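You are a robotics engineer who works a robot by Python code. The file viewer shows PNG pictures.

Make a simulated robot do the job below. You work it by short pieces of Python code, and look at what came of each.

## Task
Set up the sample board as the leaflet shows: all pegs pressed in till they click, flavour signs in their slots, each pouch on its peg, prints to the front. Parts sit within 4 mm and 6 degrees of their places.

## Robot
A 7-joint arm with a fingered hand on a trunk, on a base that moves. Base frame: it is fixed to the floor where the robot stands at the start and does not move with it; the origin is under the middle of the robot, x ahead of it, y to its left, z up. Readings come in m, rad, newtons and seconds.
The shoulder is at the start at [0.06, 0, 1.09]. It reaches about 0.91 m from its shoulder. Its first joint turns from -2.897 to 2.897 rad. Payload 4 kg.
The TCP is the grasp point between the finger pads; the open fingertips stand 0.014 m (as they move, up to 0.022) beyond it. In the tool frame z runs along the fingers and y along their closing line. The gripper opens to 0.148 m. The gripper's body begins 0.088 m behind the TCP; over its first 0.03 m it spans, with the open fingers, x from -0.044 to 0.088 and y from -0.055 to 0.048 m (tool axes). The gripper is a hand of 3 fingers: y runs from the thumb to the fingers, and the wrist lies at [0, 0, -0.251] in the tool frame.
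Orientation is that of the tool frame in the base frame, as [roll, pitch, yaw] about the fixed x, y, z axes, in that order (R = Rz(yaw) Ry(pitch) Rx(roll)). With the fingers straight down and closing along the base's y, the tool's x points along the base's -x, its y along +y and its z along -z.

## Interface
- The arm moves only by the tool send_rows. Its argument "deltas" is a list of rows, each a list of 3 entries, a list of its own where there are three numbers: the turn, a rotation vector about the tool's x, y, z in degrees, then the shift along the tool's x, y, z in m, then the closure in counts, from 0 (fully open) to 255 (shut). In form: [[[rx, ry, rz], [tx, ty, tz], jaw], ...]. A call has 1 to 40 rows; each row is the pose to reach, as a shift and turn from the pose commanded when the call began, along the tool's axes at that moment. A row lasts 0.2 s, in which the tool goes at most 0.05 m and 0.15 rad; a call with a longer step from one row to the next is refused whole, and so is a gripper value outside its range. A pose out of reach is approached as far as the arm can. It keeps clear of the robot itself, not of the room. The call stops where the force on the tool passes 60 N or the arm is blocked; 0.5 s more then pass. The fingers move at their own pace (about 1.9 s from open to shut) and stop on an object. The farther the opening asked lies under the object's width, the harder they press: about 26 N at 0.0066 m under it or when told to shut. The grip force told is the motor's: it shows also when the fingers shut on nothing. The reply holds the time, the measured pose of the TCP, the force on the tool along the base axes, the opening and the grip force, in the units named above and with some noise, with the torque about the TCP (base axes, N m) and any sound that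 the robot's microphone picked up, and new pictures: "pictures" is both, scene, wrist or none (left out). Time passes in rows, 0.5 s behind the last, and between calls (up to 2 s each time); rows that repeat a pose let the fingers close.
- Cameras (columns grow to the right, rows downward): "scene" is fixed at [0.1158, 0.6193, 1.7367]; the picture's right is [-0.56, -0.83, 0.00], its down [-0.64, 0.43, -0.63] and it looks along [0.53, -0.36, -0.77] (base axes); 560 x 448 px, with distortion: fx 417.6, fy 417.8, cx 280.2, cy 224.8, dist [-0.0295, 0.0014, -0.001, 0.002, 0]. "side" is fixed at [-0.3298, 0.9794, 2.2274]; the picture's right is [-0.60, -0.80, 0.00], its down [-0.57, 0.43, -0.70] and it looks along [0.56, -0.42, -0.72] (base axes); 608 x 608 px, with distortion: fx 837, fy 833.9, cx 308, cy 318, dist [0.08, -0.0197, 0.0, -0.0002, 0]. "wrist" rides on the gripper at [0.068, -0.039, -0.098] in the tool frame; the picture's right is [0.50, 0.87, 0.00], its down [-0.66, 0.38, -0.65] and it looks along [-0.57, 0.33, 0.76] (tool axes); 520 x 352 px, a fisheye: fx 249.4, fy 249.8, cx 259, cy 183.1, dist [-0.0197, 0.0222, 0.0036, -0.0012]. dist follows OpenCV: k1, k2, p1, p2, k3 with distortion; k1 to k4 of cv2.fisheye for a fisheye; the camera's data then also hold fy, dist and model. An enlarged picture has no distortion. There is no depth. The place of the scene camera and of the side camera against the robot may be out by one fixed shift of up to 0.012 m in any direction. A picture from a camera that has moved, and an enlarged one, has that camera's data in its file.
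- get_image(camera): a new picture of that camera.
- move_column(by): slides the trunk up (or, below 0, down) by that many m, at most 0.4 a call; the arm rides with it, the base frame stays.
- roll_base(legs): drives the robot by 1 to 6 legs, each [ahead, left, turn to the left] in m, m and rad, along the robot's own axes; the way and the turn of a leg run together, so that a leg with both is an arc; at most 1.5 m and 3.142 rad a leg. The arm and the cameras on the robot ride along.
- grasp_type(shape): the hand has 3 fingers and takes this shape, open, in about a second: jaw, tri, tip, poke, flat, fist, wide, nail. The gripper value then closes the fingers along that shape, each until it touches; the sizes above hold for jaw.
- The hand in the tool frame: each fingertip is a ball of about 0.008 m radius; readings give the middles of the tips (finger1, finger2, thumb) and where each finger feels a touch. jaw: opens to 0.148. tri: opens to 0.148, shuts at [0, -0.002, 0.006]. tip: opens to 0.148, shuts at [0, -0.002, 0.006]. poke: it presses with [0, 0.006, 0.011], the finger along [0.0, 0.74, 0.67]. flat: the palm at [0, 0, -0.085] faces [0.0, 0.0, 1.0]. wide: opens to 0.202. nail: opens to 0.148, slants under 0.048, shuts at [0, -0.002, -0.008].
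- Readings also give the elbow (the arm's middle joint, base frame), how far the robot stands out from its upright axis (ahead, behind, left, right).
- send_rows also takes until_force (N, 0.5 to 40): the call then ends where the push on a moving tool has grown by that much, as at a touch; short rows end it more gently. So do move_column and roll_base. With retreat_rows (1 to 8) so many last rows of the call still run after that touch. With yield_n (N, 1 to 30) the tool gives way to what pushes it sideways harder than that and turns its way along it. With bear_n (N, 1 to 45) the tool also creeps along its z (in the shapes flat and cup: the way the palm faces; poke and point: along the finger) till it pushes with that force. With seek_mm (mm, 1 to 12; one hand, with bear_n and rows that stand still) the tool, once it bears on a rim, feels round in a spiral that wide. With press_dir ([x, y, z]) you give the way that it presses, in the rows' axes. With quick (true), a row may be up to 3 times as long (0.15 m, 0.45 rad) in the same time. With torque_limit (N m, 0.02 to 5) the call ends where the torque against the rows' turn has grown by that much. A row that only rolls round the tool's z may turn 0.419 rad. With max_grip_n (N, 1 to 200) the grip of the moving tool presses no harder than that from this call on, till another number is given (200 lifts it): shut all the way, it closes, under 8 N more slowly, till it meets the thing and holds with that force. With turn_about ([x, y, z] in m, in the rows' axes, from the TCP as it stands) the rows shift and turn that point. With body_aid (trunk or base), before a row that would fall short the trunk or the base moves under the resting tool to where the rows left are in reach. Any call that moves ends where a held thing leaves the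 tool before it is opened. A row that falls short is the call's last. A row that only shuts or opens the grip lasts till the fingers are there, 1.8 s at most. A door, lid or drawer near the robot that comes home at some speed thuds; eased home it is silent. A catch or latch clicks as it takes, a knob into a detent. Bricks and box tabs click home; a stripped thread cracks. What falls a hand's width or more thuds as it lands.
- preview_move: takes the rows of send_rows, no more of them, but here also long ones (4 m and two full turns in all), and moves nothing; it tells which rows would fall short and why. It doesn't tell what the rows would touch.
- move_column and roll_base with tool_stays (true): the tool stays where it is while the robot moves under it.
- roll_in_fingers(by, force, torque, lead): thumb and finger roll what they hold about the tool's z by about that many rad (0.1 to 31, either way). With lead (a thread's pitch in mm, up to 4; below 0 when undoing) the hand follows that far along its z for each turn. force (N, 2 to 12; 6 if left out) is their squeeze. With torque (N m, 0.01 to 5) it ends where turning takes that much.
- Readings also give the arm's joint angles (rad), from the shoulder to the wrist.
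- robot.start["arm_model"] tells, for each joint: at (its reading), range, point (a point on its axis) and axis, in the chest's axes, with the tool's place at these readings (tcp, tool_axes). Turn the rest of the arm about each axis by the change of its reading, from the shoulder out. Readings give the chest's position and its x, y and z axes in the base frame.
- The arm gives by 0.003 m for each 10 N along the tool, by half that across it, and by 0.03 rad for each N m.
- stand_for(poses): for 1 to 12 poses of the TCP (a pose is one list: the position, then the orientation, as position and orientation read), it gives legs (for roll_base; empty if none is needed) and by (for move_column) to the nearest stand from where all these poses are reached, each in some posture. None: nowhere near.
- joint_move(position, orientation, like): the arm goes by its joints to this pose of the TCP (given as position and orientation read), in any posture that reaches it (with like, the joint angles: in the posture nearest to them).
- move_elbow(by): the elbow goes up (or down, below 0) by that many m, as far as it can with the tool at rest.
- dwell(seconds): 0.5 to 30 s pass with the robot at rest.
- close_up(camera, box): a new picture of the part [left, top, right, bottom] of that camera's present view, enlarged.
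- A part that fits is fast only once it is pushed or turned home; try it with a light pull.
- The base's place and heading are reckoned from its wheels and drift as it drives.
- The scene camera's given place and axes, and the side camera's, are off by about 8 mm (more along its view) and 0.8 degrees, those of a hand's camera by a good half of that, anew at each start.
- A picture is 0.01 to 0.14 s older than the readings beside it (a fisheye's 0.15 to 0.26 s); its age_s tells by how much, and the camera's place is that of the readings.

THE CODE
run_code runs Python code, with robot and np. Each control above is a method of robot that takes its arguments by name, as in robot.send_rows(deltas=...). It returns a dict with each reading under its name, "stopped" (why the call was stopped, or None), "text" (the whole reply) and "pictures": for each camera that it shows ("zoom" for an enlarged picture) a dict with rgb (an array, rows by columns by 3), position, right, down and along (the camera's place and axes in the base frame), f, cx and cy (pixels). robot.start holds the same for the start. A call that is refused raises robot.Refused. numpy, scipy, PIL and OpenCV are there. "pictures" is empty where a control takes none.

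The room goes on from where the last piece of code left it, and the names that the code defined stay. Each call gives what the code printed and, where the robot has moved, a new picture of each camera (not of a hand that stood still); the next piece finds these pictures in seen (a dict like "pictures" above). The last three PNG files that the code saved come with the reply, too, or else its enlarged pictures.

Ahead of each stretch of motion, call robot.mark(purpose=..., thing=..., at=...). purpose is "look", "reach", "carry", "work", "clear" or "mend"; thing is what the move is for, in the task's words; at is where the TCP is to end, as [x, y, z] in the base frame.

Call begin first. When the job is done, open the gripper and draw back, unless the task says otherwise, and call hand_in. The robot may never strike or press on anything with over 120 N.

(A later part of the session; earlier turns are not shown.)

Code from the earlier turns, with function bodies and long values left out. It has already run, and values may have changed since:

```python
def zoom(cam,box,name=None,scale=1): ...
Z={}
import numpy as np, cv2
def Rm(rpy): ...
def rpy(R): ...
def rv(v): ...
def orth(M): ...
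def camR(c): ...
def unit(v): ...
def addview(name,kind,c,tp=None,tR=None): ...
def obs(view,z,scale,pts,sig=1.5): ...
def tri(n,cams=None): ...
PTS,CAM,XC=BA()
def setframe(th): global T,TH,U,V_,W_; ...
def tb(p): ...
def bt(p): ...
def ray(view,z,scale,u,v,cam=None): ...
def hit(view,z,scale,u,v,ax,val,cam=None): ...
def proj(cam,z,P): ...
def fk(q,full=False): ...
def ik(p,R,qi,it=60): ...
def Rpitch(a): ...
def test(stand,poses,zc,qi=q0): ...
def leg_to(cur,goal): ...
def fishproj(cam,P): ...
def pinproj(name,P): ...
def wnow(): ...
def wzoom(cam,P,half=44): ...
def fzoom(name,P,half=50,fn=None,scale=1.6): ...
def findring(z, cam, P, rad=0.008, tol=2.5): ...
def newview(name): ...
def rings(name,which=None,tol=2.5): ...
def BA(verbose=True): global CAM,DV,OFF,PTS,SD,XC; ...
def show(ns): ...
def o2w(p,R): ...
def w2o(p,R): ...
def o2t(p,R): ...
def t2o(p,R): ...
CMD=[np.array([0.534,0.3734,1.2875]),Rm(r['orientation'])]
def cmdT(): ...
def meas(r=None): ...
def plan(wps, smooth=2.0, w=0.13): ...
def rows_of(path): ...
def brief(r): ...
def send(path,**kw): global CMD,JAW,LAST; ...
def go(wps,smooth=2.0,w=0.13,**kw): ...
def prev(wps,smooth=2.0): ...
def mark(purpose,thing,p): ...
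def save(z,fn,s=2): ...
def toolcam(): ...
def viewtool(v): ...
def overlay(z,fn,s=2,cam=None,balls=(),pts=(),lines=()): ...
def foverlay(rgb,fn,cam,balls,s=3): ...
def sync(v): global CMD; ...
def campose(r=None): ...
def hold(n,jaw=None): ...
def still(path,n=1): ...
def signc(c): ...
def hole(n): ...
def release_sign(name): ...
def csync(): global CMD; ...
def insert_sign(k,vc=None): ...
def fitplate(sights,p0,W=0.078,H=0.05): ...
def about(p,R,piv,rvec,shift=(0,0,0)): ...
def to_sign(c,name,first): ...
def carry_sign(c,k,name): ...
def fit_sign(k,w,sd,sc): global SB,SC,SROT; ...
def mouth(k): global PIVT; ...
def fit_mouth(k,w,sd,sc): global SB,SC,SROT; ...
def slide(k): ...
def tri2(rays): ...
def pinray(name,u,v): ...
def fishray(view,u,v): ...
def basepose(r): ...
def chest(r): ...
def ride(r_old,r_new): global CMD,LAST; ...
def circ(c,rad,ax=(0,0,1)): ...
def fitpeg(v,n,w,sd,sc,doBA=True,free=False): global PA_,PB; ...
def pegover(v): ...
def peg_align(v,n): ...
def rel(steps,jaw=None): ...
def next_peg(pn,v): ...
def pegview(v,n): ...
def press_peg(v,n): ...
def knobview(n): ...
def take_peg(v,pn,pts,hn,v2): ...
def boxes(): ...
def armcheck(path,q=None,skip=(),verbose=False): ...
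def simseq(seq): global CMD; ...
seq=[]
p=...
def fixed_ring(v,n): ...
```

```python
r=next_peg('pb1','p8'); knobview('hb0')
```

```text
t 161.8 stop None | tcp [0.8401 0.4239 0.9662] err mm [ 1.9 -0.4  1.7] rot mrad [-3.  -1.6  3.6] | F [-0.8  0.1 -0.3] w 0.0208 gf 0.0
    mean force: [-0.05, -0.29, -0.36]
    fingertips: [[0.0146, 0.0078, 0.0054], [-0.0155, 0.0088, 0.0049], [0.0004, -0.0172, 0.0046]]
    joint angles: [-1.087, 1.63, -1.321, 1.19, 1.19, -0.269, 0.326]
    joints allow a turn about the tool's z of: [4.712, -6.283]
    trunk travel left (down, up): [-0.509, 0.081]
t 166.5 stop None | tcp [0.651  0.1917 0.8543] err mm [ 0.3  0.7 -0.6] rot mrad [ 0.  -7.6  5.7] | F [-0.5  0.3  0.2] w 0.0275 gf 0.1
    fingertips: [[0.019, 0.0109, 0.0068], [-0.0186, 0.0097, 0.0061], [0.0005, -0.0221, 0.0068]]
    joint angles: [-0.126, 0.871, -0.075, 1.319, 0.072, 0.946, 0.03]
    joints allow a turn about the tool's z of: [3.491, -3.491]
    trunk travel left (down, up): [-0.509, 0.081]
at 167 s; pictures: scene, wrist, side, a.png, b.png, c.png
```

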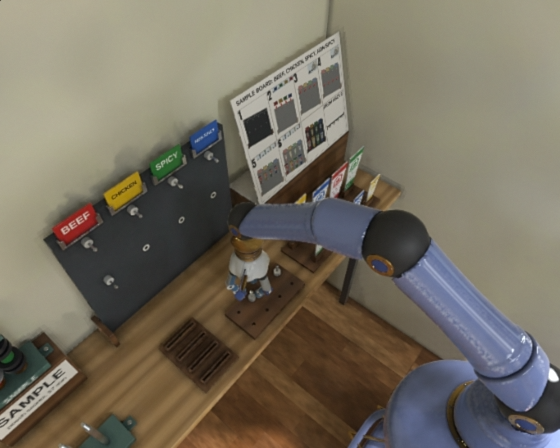

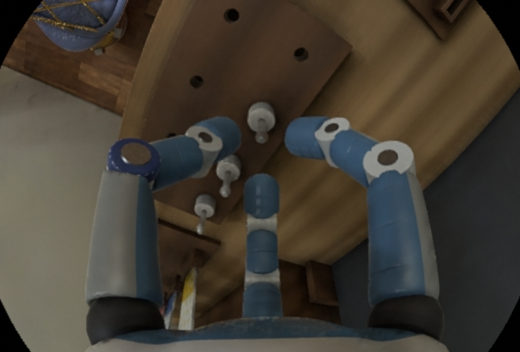

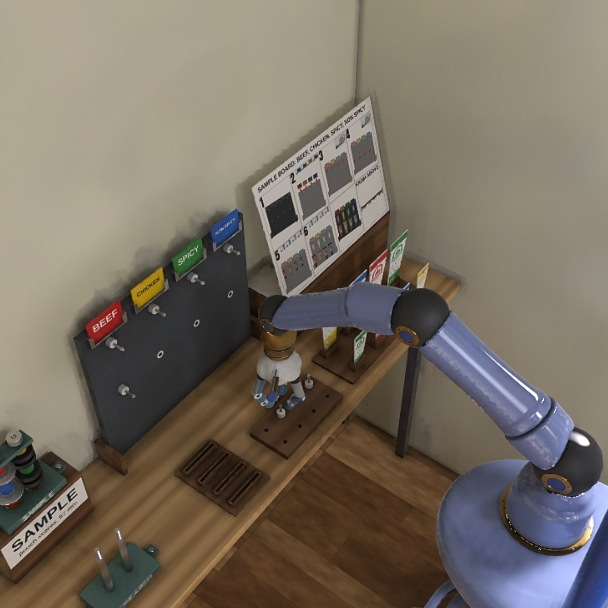

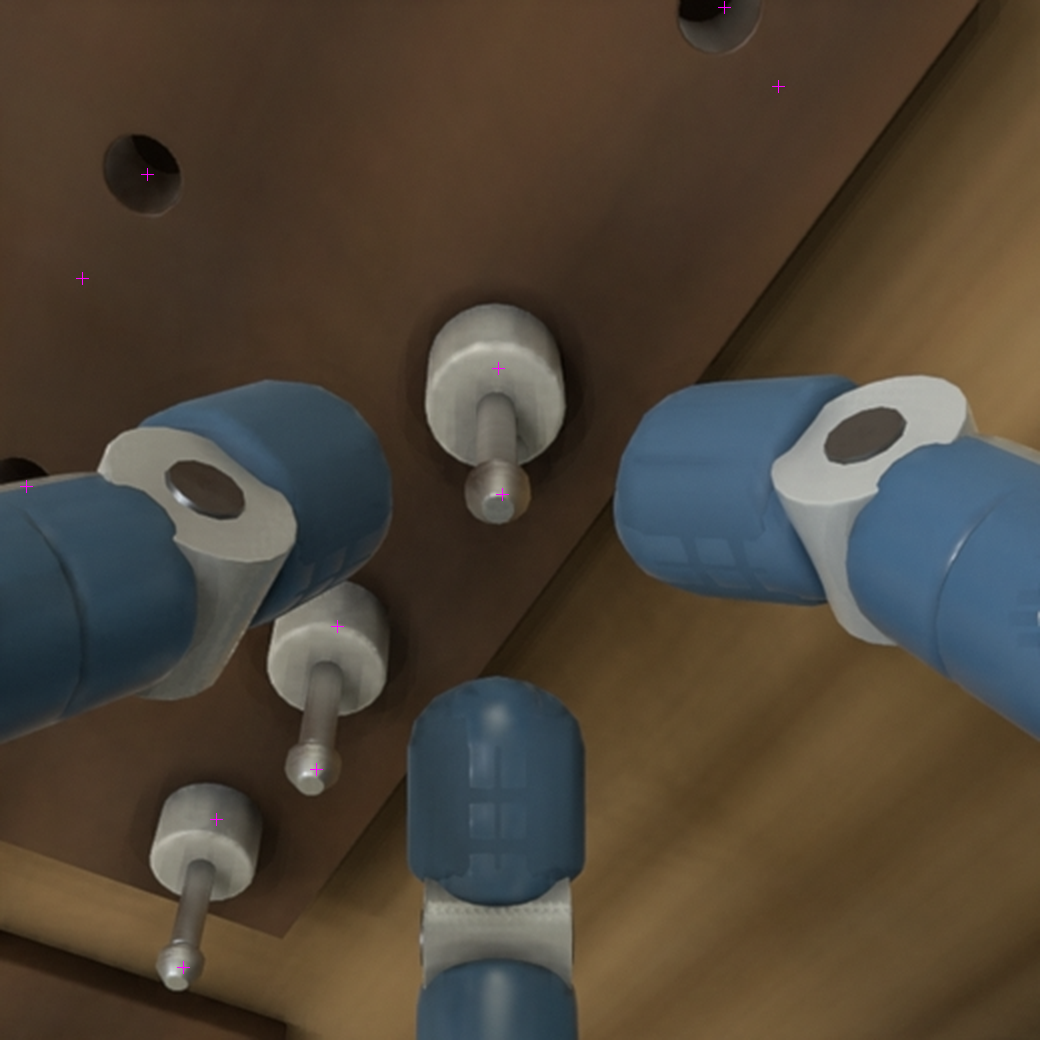

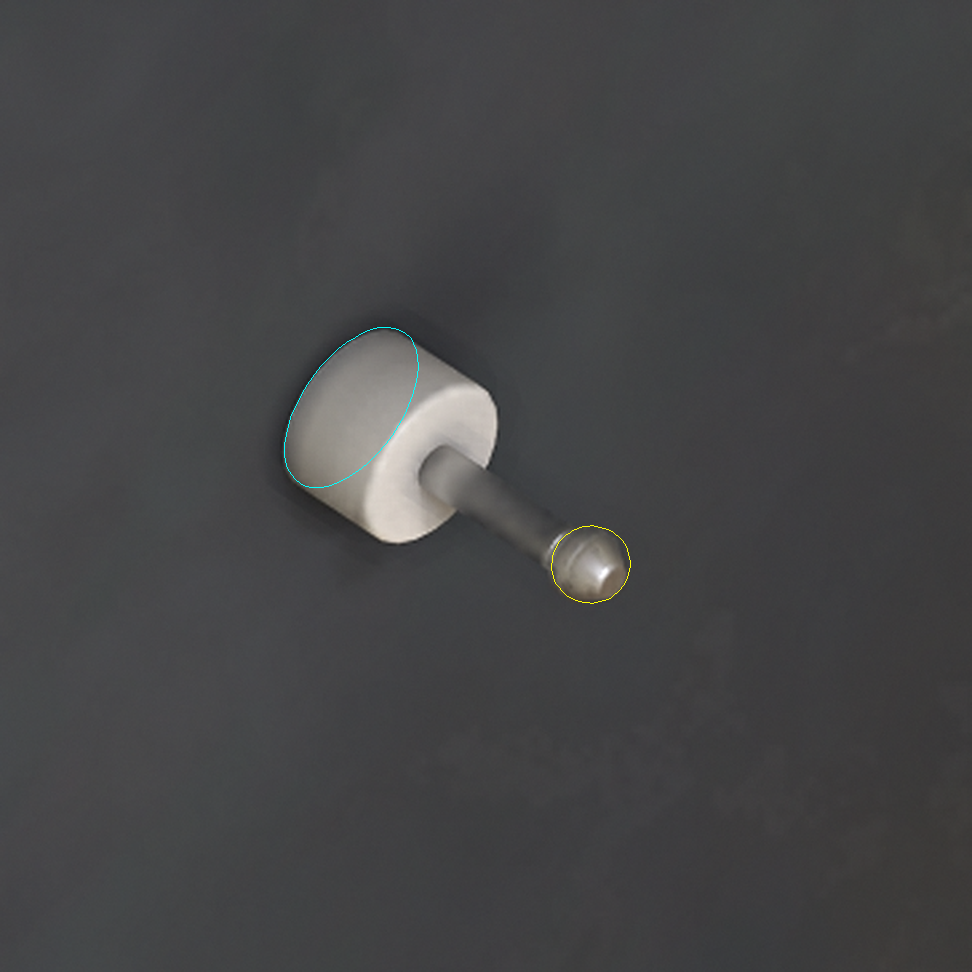

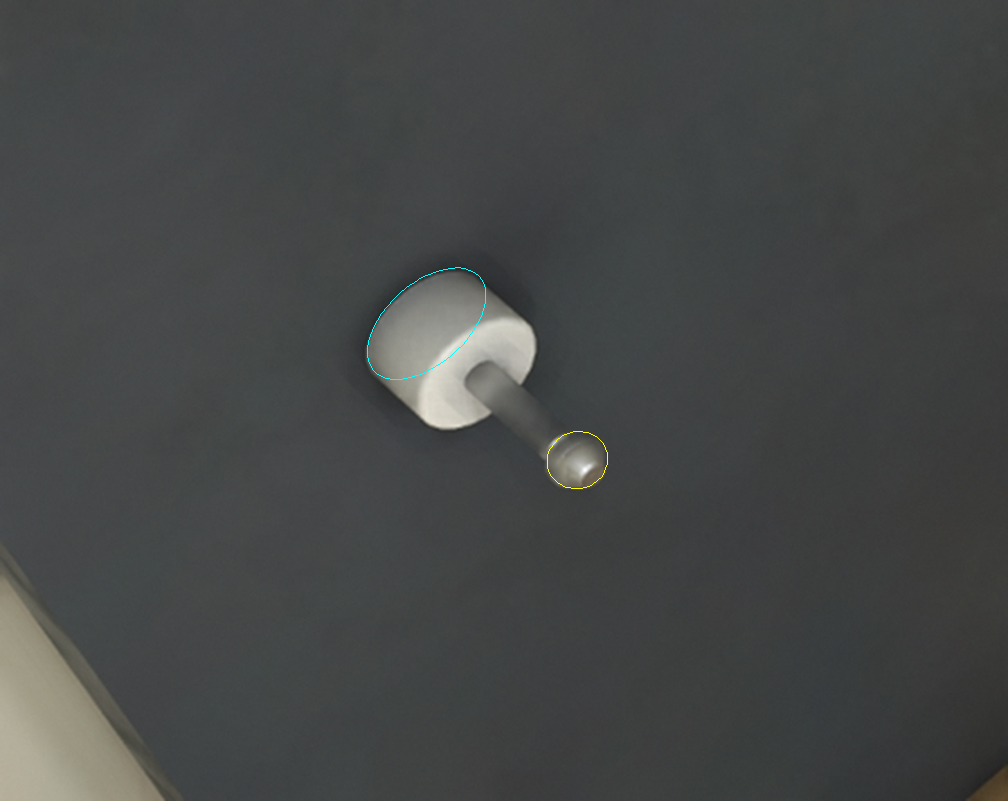

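```python
r=take_peg('p8','pb1',dict(pb1=(498,491),pb2=(313,767),pb3=(181,965),ptBR=(282,939)),'hb1','q7')
```

```text
sync [-0.1 -0.2 -1.8] [ 3.9 -4.3  2.6]
grasp height 0.015745003341466734 from [-0.0001 -0.0002  0.0428]
t 168.4 stop None | tcp [0.6521 0.1912 0.8128] err mm [1.5 0.1 2.5] rot mrad [-5.  -0.6  3.8] | F [-0.7  0.2  0.7] w 0.0275 gf 0.0
    fingertips: [[0.019, 0.0109, 0.0068], [-0.0186, 0.0097, 0.0061], [0.0005, -0.0221, 0.0068]]
    joint angles: [-0.126, 0.949, -0.073, 1.311, 0.07, 0.883, 0.033]
    joints allow a turn about the tool's z of: [3.491, -3.665]
    trunk travel left (down, up): [-0.509, 0.081]
t 169.7 stop None | tcp [0.6521 0.1909 0.8126] err mm [ 1.5 -0.2  2.3] rot mrad [-5.  -0.6  3.8] | F [ 0.1 -1.5 -0.4] w 0.0145 gf 18.1
    mean force: [0.22, -0.52, 0.08]
    fingertips: [[0.0118, 0.0064, 0.0051], [-0.011, 0.0061, 0.0065], [-0.0005, -0.0135, 0.0047]]
    touch: [[0.0082, 0.0045, 0.0048], [-0.0072, 0.0045, 0.0064], [0.0013, -0.0092, 0.0056]]
    joint angles: [-0.126, 0.951, -0.073, 1.311, 0.07, 0.883, 0.033]
    joints allow a turn about the tool's z of: [3.491, -3.665]
    trunk travel left (down, up): [-0.509, 0.081]
t 174.4 stop None | tcp [0.8203 0.315  0.9653] err mm [ 0.5 -0.2  1.3] rot mrad [-4.   2.2 -2.2] | F [ 0.7 -0.4 -0.6] w 0.0146 gf 17.6
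    fingertips: [[0.0127, 0.0077, 0.0048], [-0.0111, 0.0062, 0.0051], [-0.0005, -0.0135, 0.0047]]
    touch: [[0.0082, 0.005, 0.0047], [-0.0062, 0.0036, 0.0059], [0.0012, -0.009, 0.0048]]
    joint angles: [-0.778, 1.161, -0.654, 1.541, 0.546, -0.833, 0.258]
    joints allow a turn about the tool's z of: [4.712, -5.061]
    trunk travel left (down, up): [-0.509, 0.081]
[('hb2', array([-2.3, -0.2]), 1.13), ('hb3', array([-0.6,  0.9]), 1.04)]
[-0.0349  0.0012 -0.0011]
at 174 s; pictures: scene, wrist, side, a.png, b.png, c.png
```

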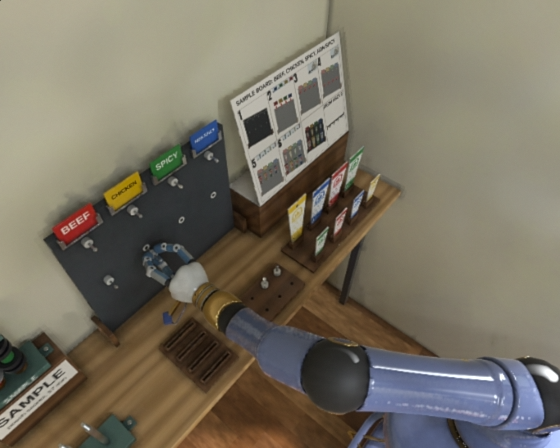

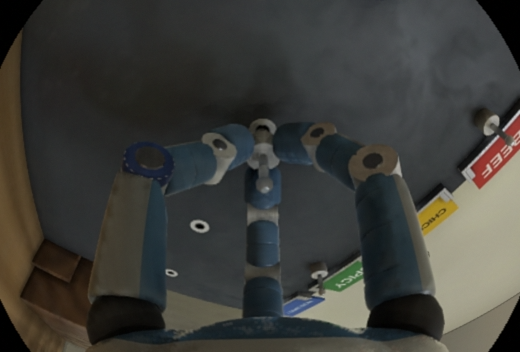

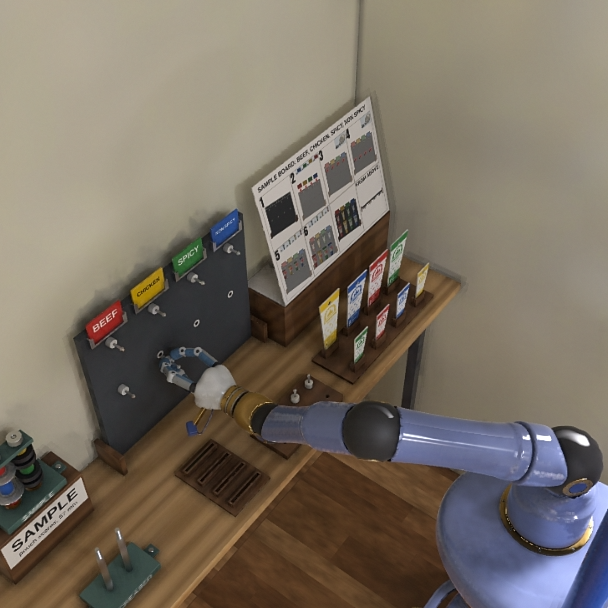

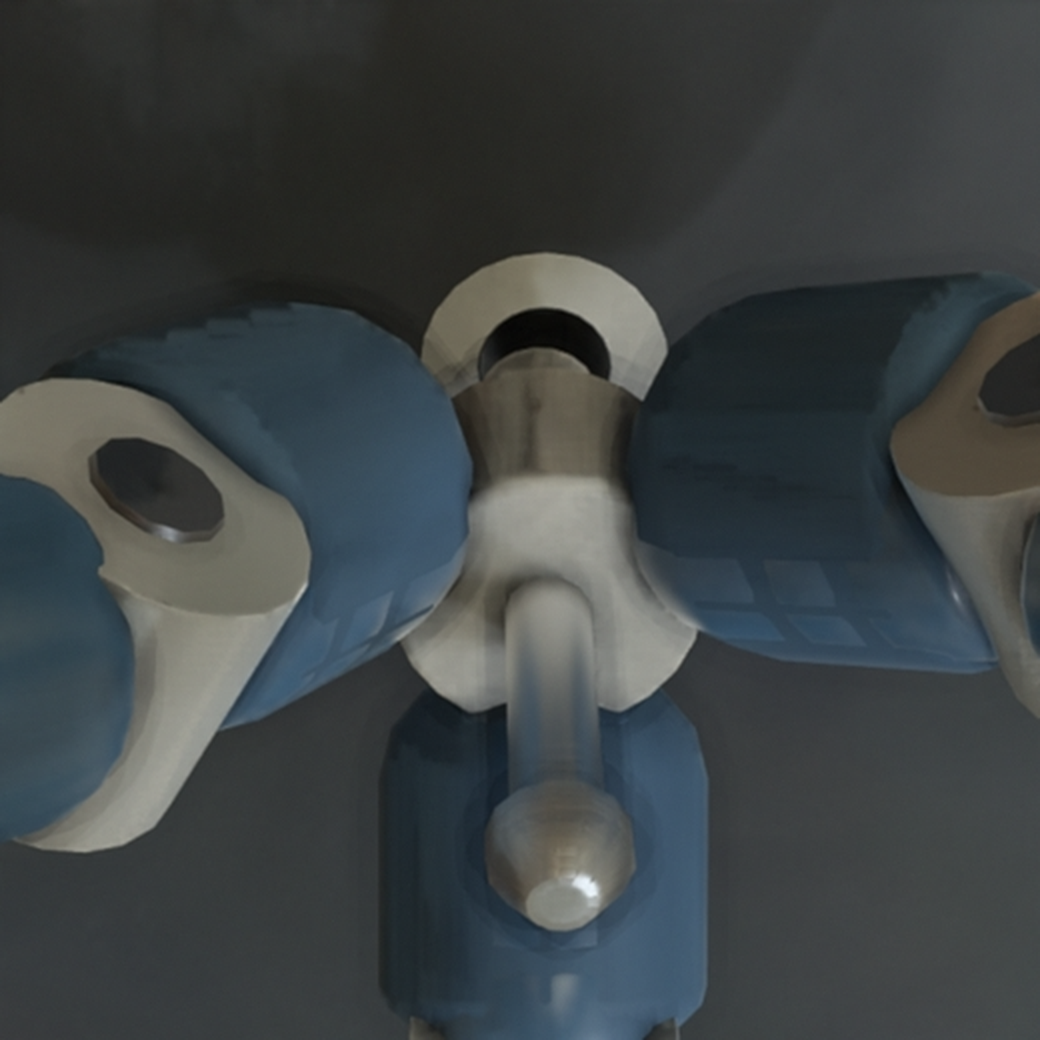

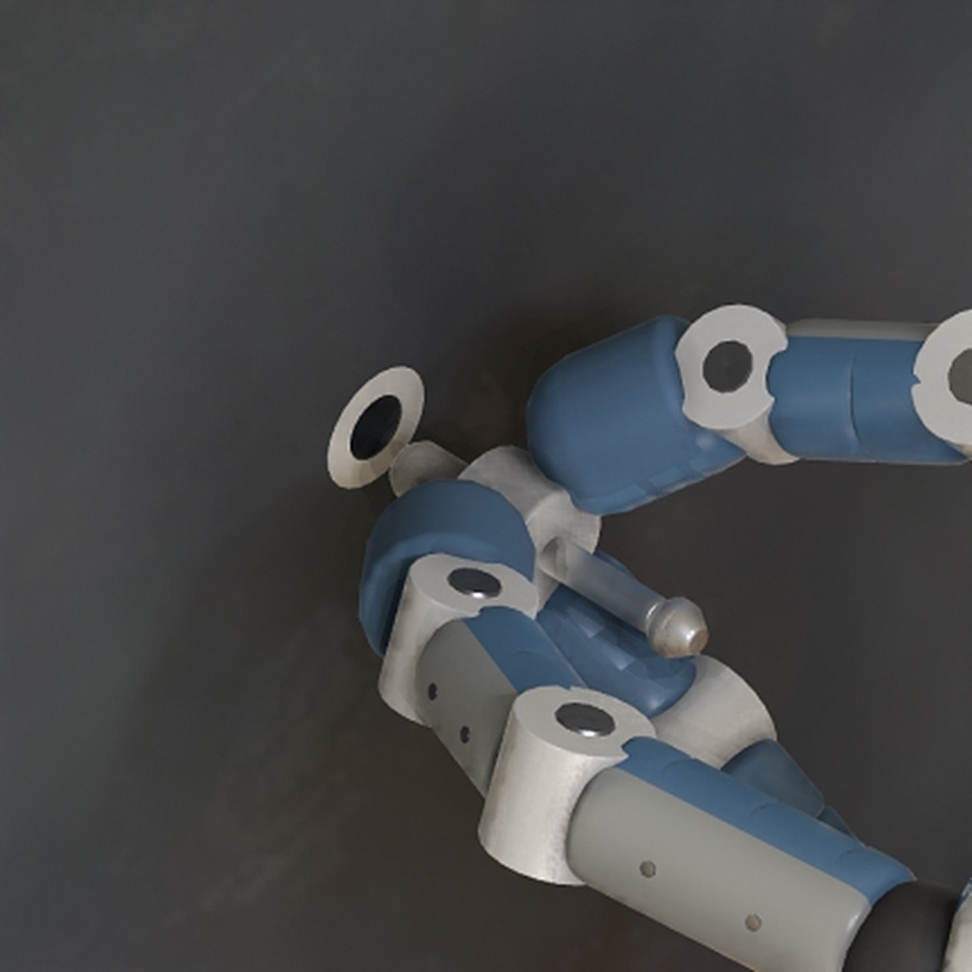

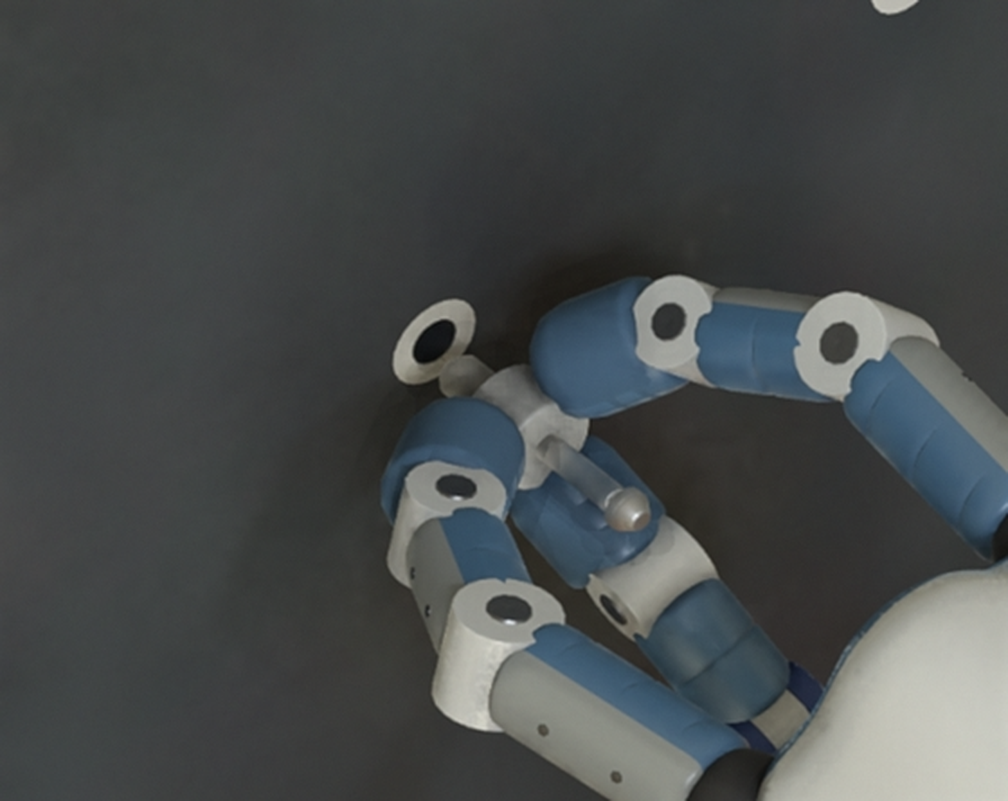

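```python
fitpeg('q7','hb1',dict(hole=(544,366),ball=(560,853),tip=(563,904),base=(549,615)),dict(ball=(677,627),tip=(697,641),shank=(421,469)),dict(ball=(628,509),tip=(641,521),shank=(463,377)))
r=press_peg('q7','hb1')
```

```text
res [0.06 0.1  0.24 0.18 0.27 0.1  0.16 0.16 0.19] 
collar bottom [-19.0418   1.4525  -0.9695] shank tip [-9.0444  1.343  -1.1655] tilt deg v,w [0.6276 1.1229] | in tool [ 1.0428 -0.4076 15.1731] [0.438  0.9707] | tcp [-34.2172   0.4598  -0.5212]
sync [1.8 0.5 0.4] [-0.4  2.7 -3.3]
t 175.9 stop None | tcp [0.8324 0.3144 0.9652] err mm [-2.4  0.3  0.1] rot mrad [-2.6  7.1 -0.9] | F [-4.3  0.5  0.1] w 0.0146 gf 24.9
    fingertips: [[0.012, 0.0072, 0.005], [-0.0103, 0.0056, 0.0045], [-0.0005, -0.0135, 0.0047]]
    touch: [[0.008, 0.0056, 0.0047], [-0.0054, 0.0039, 0.0047], [0.002, -0.0091, 0.0047]]
    joint angles: [-0.749, 1.185, -0.653, 1.491, 0.532, -0.827, 0.264]
    joints allow a turn about the tool's z of: [4.712, -5.061]
    trunk travel left (down, up): [-0.509, 0.081]
t 177.6 stop None | tcp [0.8431 0.3151 0.9645] err mm [-4.2  1.  -0.6] rot mrad [-6.6  6.1 -2.9] | F [-12.1  -1.2   0.7] w 0.0155 gf 25.5
    fingertips: [[0.012, 0.0072, 0.005], [-0.0103, 0.0056, 0.0045], [0.0002, -0.0141, 0.0046]]
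    touch: [[0.0085, 0.0049, 0.0052], [-0.0058, 0.0046, 0.0048], [0.0011, -0.0091, 0.0051]]
    joint angles: [-0.731, 1.203, -0.651, 1.44, 0.538, -0.801, 0.251]
    joints allow a turn about the tool's z of: [4.712, -5.061]
    trunk travel left (down, up): [-0.509, 0.081]
    heard: snap
t 178.7 stop None | tcp [0.8404 0.3137 0.966 ] err mm [ 0.9 -0.4  0.9] rot mrad [-6.6  6.1 -2.9] | F [ 2.9 -0.   0.9] w 0.0152 gf 25.1
    fingertips: [[0.012, 0.0072, 0.005], [-0.0097, 0.0061, 0.0049], [0.0002, -0.0141, 0.0046]]
    touch: [[0.0081, 0.005, 0.0047], [-0.0059, 0.0051, 0.0054], [0.0011, -0.009, 0.0051]]
    joint angles: [-0.735, 1.196, -0.651, 1.454, 0.534, -0.81, 0.255]
    joints allow a turn about the tool's z of: [4.712, -5.061]
    trunk travel left (down, up): [-0.509, 0.081]
tcp [-0.0146 -0.0022  0.0004]
at 179 s; pictures: scene, wrist, side, b.png
```

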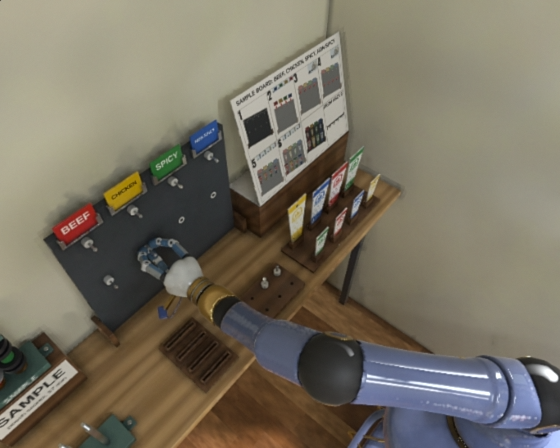

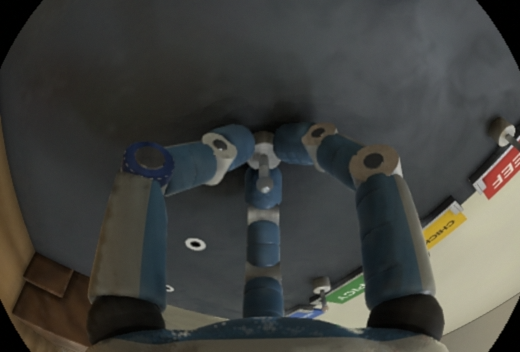

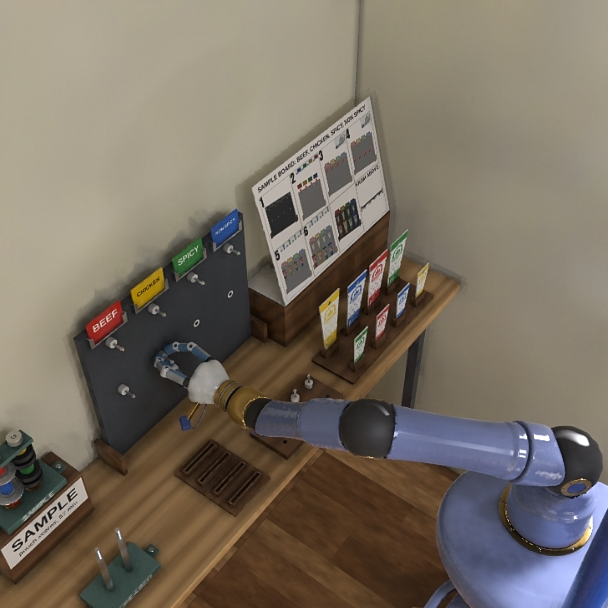

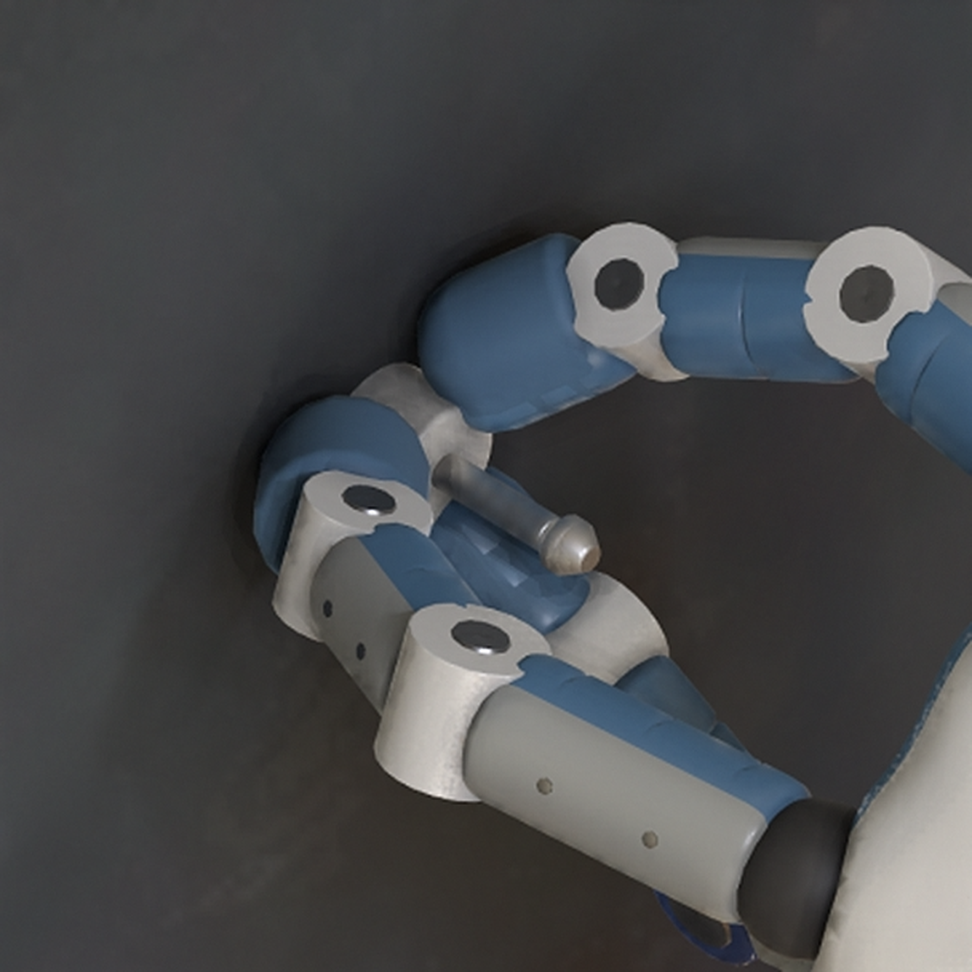

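```python
import inspect
print(cmdT())
print([k for k in PTS])
```

```text
(array([0.8394, 0.3141, 0.9651]), array([[-0.0076, -0.0169,  0.9998],
       [ 1.    ,  0.0003,  0.0077],
       [-0.0004,  0.9999,  0.0169]]))
['pb0', 'pb1', 'pb2', 'pb3', 'pf0', 'pf1', 'pf2', 'pf3', 'ptFL', 'ptBL', 'ptFR', 'ptBR', 'sgL', 'sgR', 'srL', 'srR', 'sbL', 'sbR', 'syL', 'syR', 'ht0', 'ht1', 'hb1', 'ht2', 'ht3', 'hb3', 'bTR', 'bTRb', 'hb2', 'bBL', 'LyL', 'LyR', 'LbL', 'LbR', 'LrL', 'LrR', 'LgL', 'LgR', 'SgL', 'SgR', 'SrL', 'SrR', 'SbL', 'SbR', 'SyL', 'SyR', 'Lyh', 'f2_0', 'f1_0', 'th_0', 'ftFb', 'ftFt', 'ftBt', 'ftBb', 'ftFb2', 'ftFt2', 'ftBt2', 'hb0', 'bTL', 'aTL', 'aBL', 's0wf', 's0lip', 'bTLb', 's0wb', 's1TL', 's1BL', 's1wf', 's1lip', 'cTL', 'cTR', 'dTL', 's2TL', 's2BL', 's2wf', 's2lip', 's2mTL', 's2mBL', 's3TL', 's3BL', 's3wf', 's3lip', 's3mTL', 's3mBL', 'q0ball', 'kt0', 'q3ball', 'q4ball', 'q5ball', 'q6ball', 'q7ball']
at 179 s; pictures: none, as the robot has not moved
```

```python
r=next_peg('pb2','p9'); knobview('hb1')
```

```text
t 179.5 stop None | tcp [0.8389 0.3144 0.9654] err mm [-0.5  0.3  0.3] rot mrad [-6.6  6.1 -2.9] | F [ 0.2  0.3 -0.5] w 0.0213 gf 0.1
    mean force: [1.69, 0.71, 0.85]
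    fingertips: [[0.0154, 0.0097, 0.0058], [-0.0129, 0.0078, 0.0052], [0.0001, -0.0162, 0.0041]]
    touch: [[0.0094, 0.0052, 0.0047], -, -]
    joint angles: [-0.737, 1.194, -0.651, 1.459, 0.534, -0.812, 0.255]
    joints allow a turn about the tool's z of: [4.712, -5.061]
    trunk travel left (down, up): [-0.509, 0.081]
t 184.0 stop None | tcp [0.6503 0.1405 0.8538] err mm [-0.5 -0.5 -1. ] rot mrad [ 1.  -0.6  2.8] | F [ 0.8 -0.2  0.1] w 0.0271 gf 0.1
    fingertips: [[0.0195, 0.0107, 0.0064], [-0.019, 0.0099, 0.0043], [-0.0007, -0.0203, 0.0063]]
    joint angles: [0.11, 0.873, 0.166, 1.326, -0.155, 0.955, 0.082]
    joints allow a turn about the tool's z of: [3.491, -3.491]
    trunk travel left (down, up): [-0.509, 0.081]
at 184 s; pictures: scene, wrist, side, a.png, b.png, c.png
```

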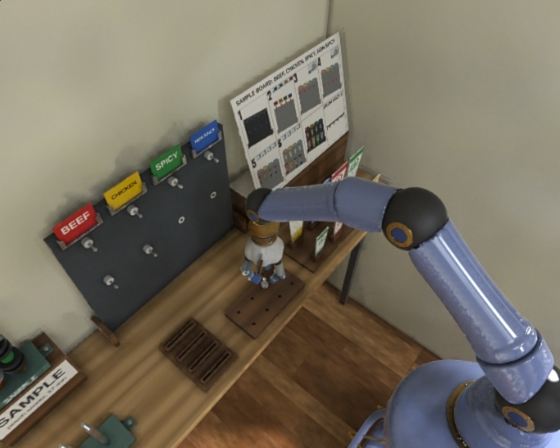

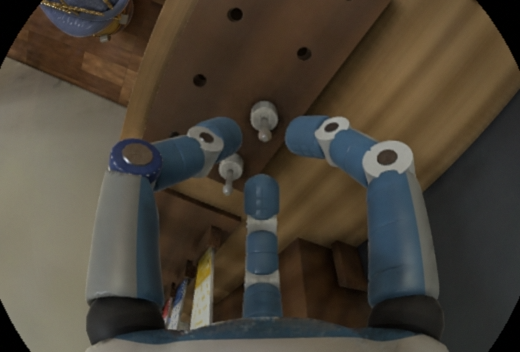

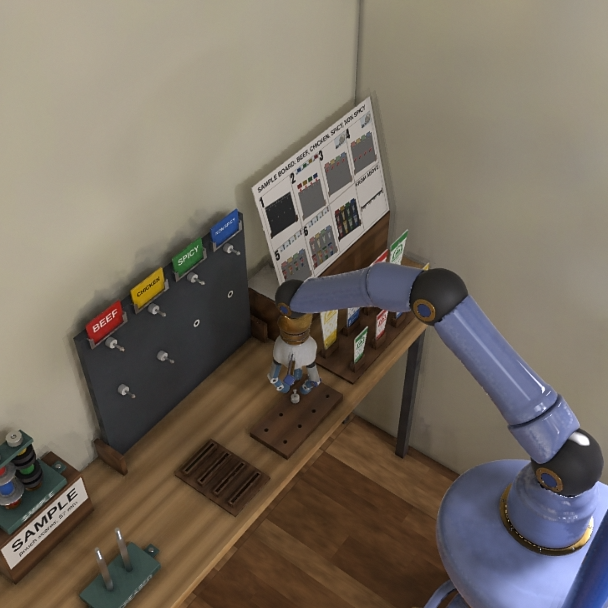

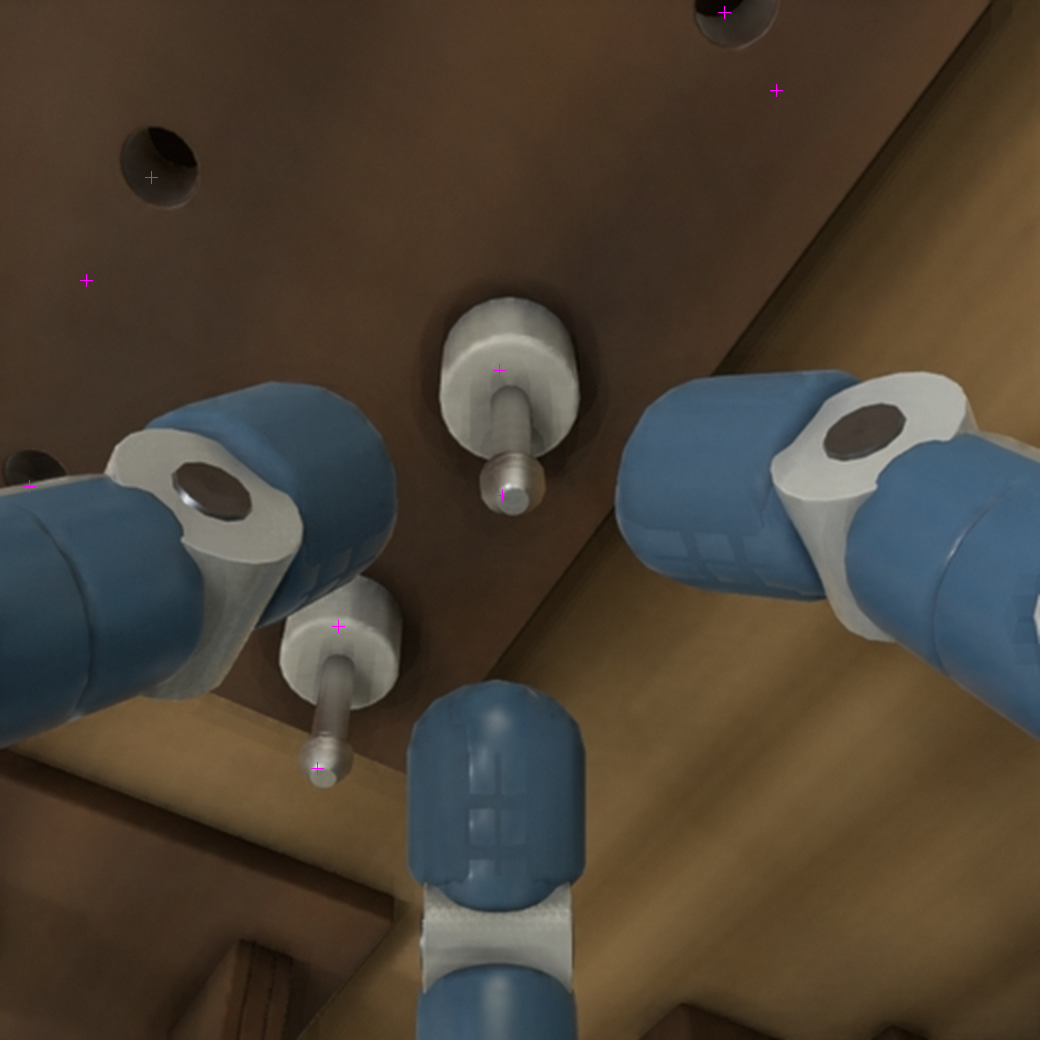

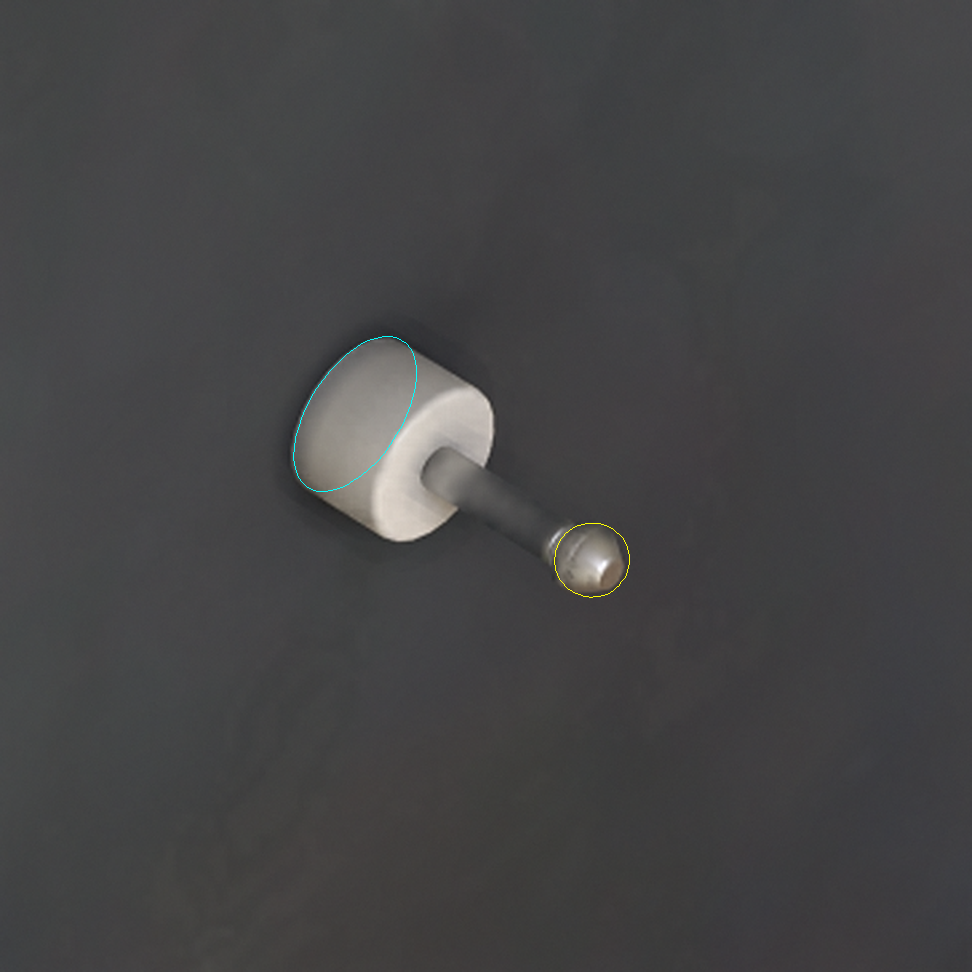

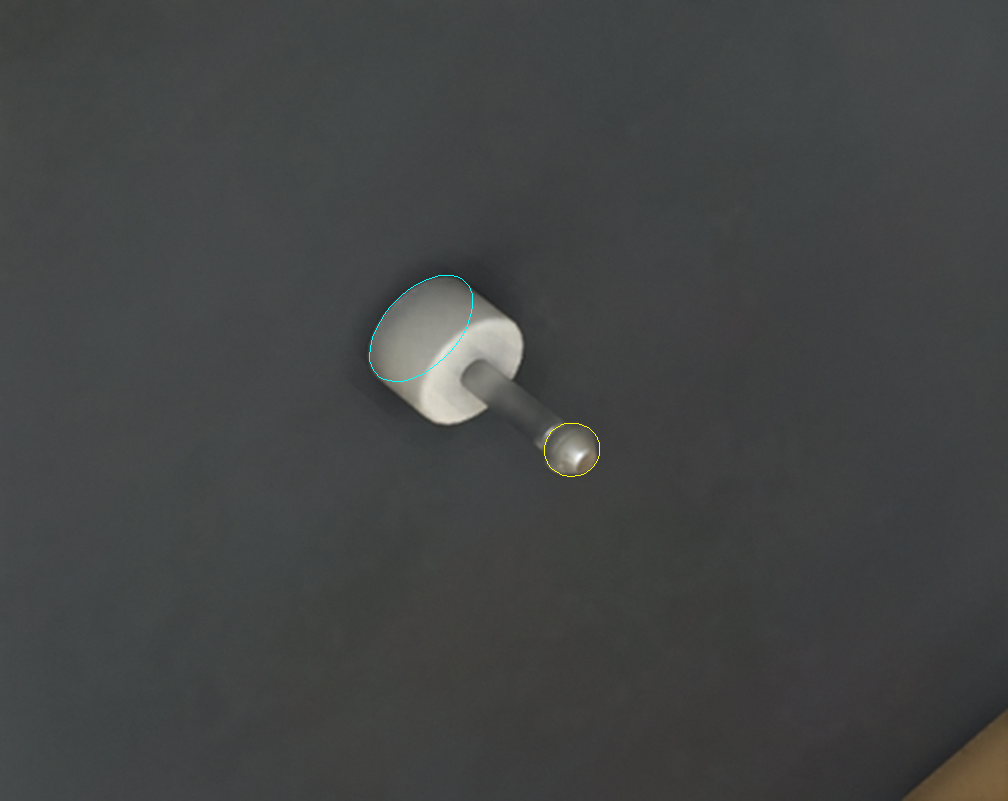

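```python
r=take_peg('p9','pb2',{'pb2':(513,483),'pb3':(326,759)},'hb2','q8')
```

```text
sync [-1.2 -1.2 -0.6] [2.2 0.7 3.1]
grasp height 0.015817767196272547 from [-0.0012 -0.0014  0.0439]
t 186.1 stop None | tcp [0.6514 0.1423 0.8127] err mm [0.6 1.3 2.4] rot mrad [-3.  -1.6 -3.2] | F [ 0.4 -0.  -0.1] w 0.0271 gf 0.1
    fingertips: [[0.0195, 0.0107, 0.0064], [-0.019, 0.0099, 0.0043], [-0.0007, -0.0203, 0.0063]]
    joint angles: [0.096, 0.949, 0.15, 1.326, -0.164, 0.874, 0.098]
    joints allow a turn about the tool's z of: [3.491, -3.491]
    trunk travel left (down, up): [-0.509, 0.081]
t 187.5 stop None | tcp [0.6512 0.1421 0.8124] err mm [0.5 1.1 2.1] rot mrad [-3.  -1.6 -3.2] | F [-0.8  0.1  0.1] w 0.013 gf 24.9
    mean force: [-0.27, -0.16, 0.51]
    fingertips: [[0.0112, 0.0062, 0.006], [-0.012, 0.007, 0.0058], [-0.0004, -0.0132, 0.0046]]
    touch: [[0.0071, 0.0044, 0.0063], [-0.008, 0.0044, 0.0059], [-0.0008, -0.0092, 0.0052]]
    joint angles: [0.096, 0.949, 0.15, 1.326, -0.164, 0.874, 0.098]
    joints allow a turn about the tool's z of: [3.491, -3.491]
    trunk travel left (down, up): [-0.509, 0.081]
t 192.2 stop None | tcp [0.8213 0.2097 0.9648] err mm [1.4 2.7 1. ] rot mrad [ 0.   0.2 -1.2] | F [ 0.1  0.1 -0.1] w 0.0134 gf 24.6
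    fingertips: [[0.0113, 0.0058, 0.0046], [-0.0131, 0.0064, 0.0061], [-0.0004, -0.0132, 0.0046]]
    touch: [[0.0063, 0.0041, 0.0052], [-0.0089, 0.0041, 0.0063], [-0.0006, -0.0083, 0.0045]]
    joint angles: [-0.435, 1.035, -0.417, 1.656, 0.23, -1.018, 0.239]
    joints allow a turn about the tool's z of: [4.712, -4.887]
    trunk travel left (down, up): [-0.509, 0.081]
[('hb3', array([-6.2, -4.9]), 1.13)]
[-0.0352  0.0018 -0.0022]
at 192 s; pictures: scene, wrist, side, a.png, b.png, c.png
```

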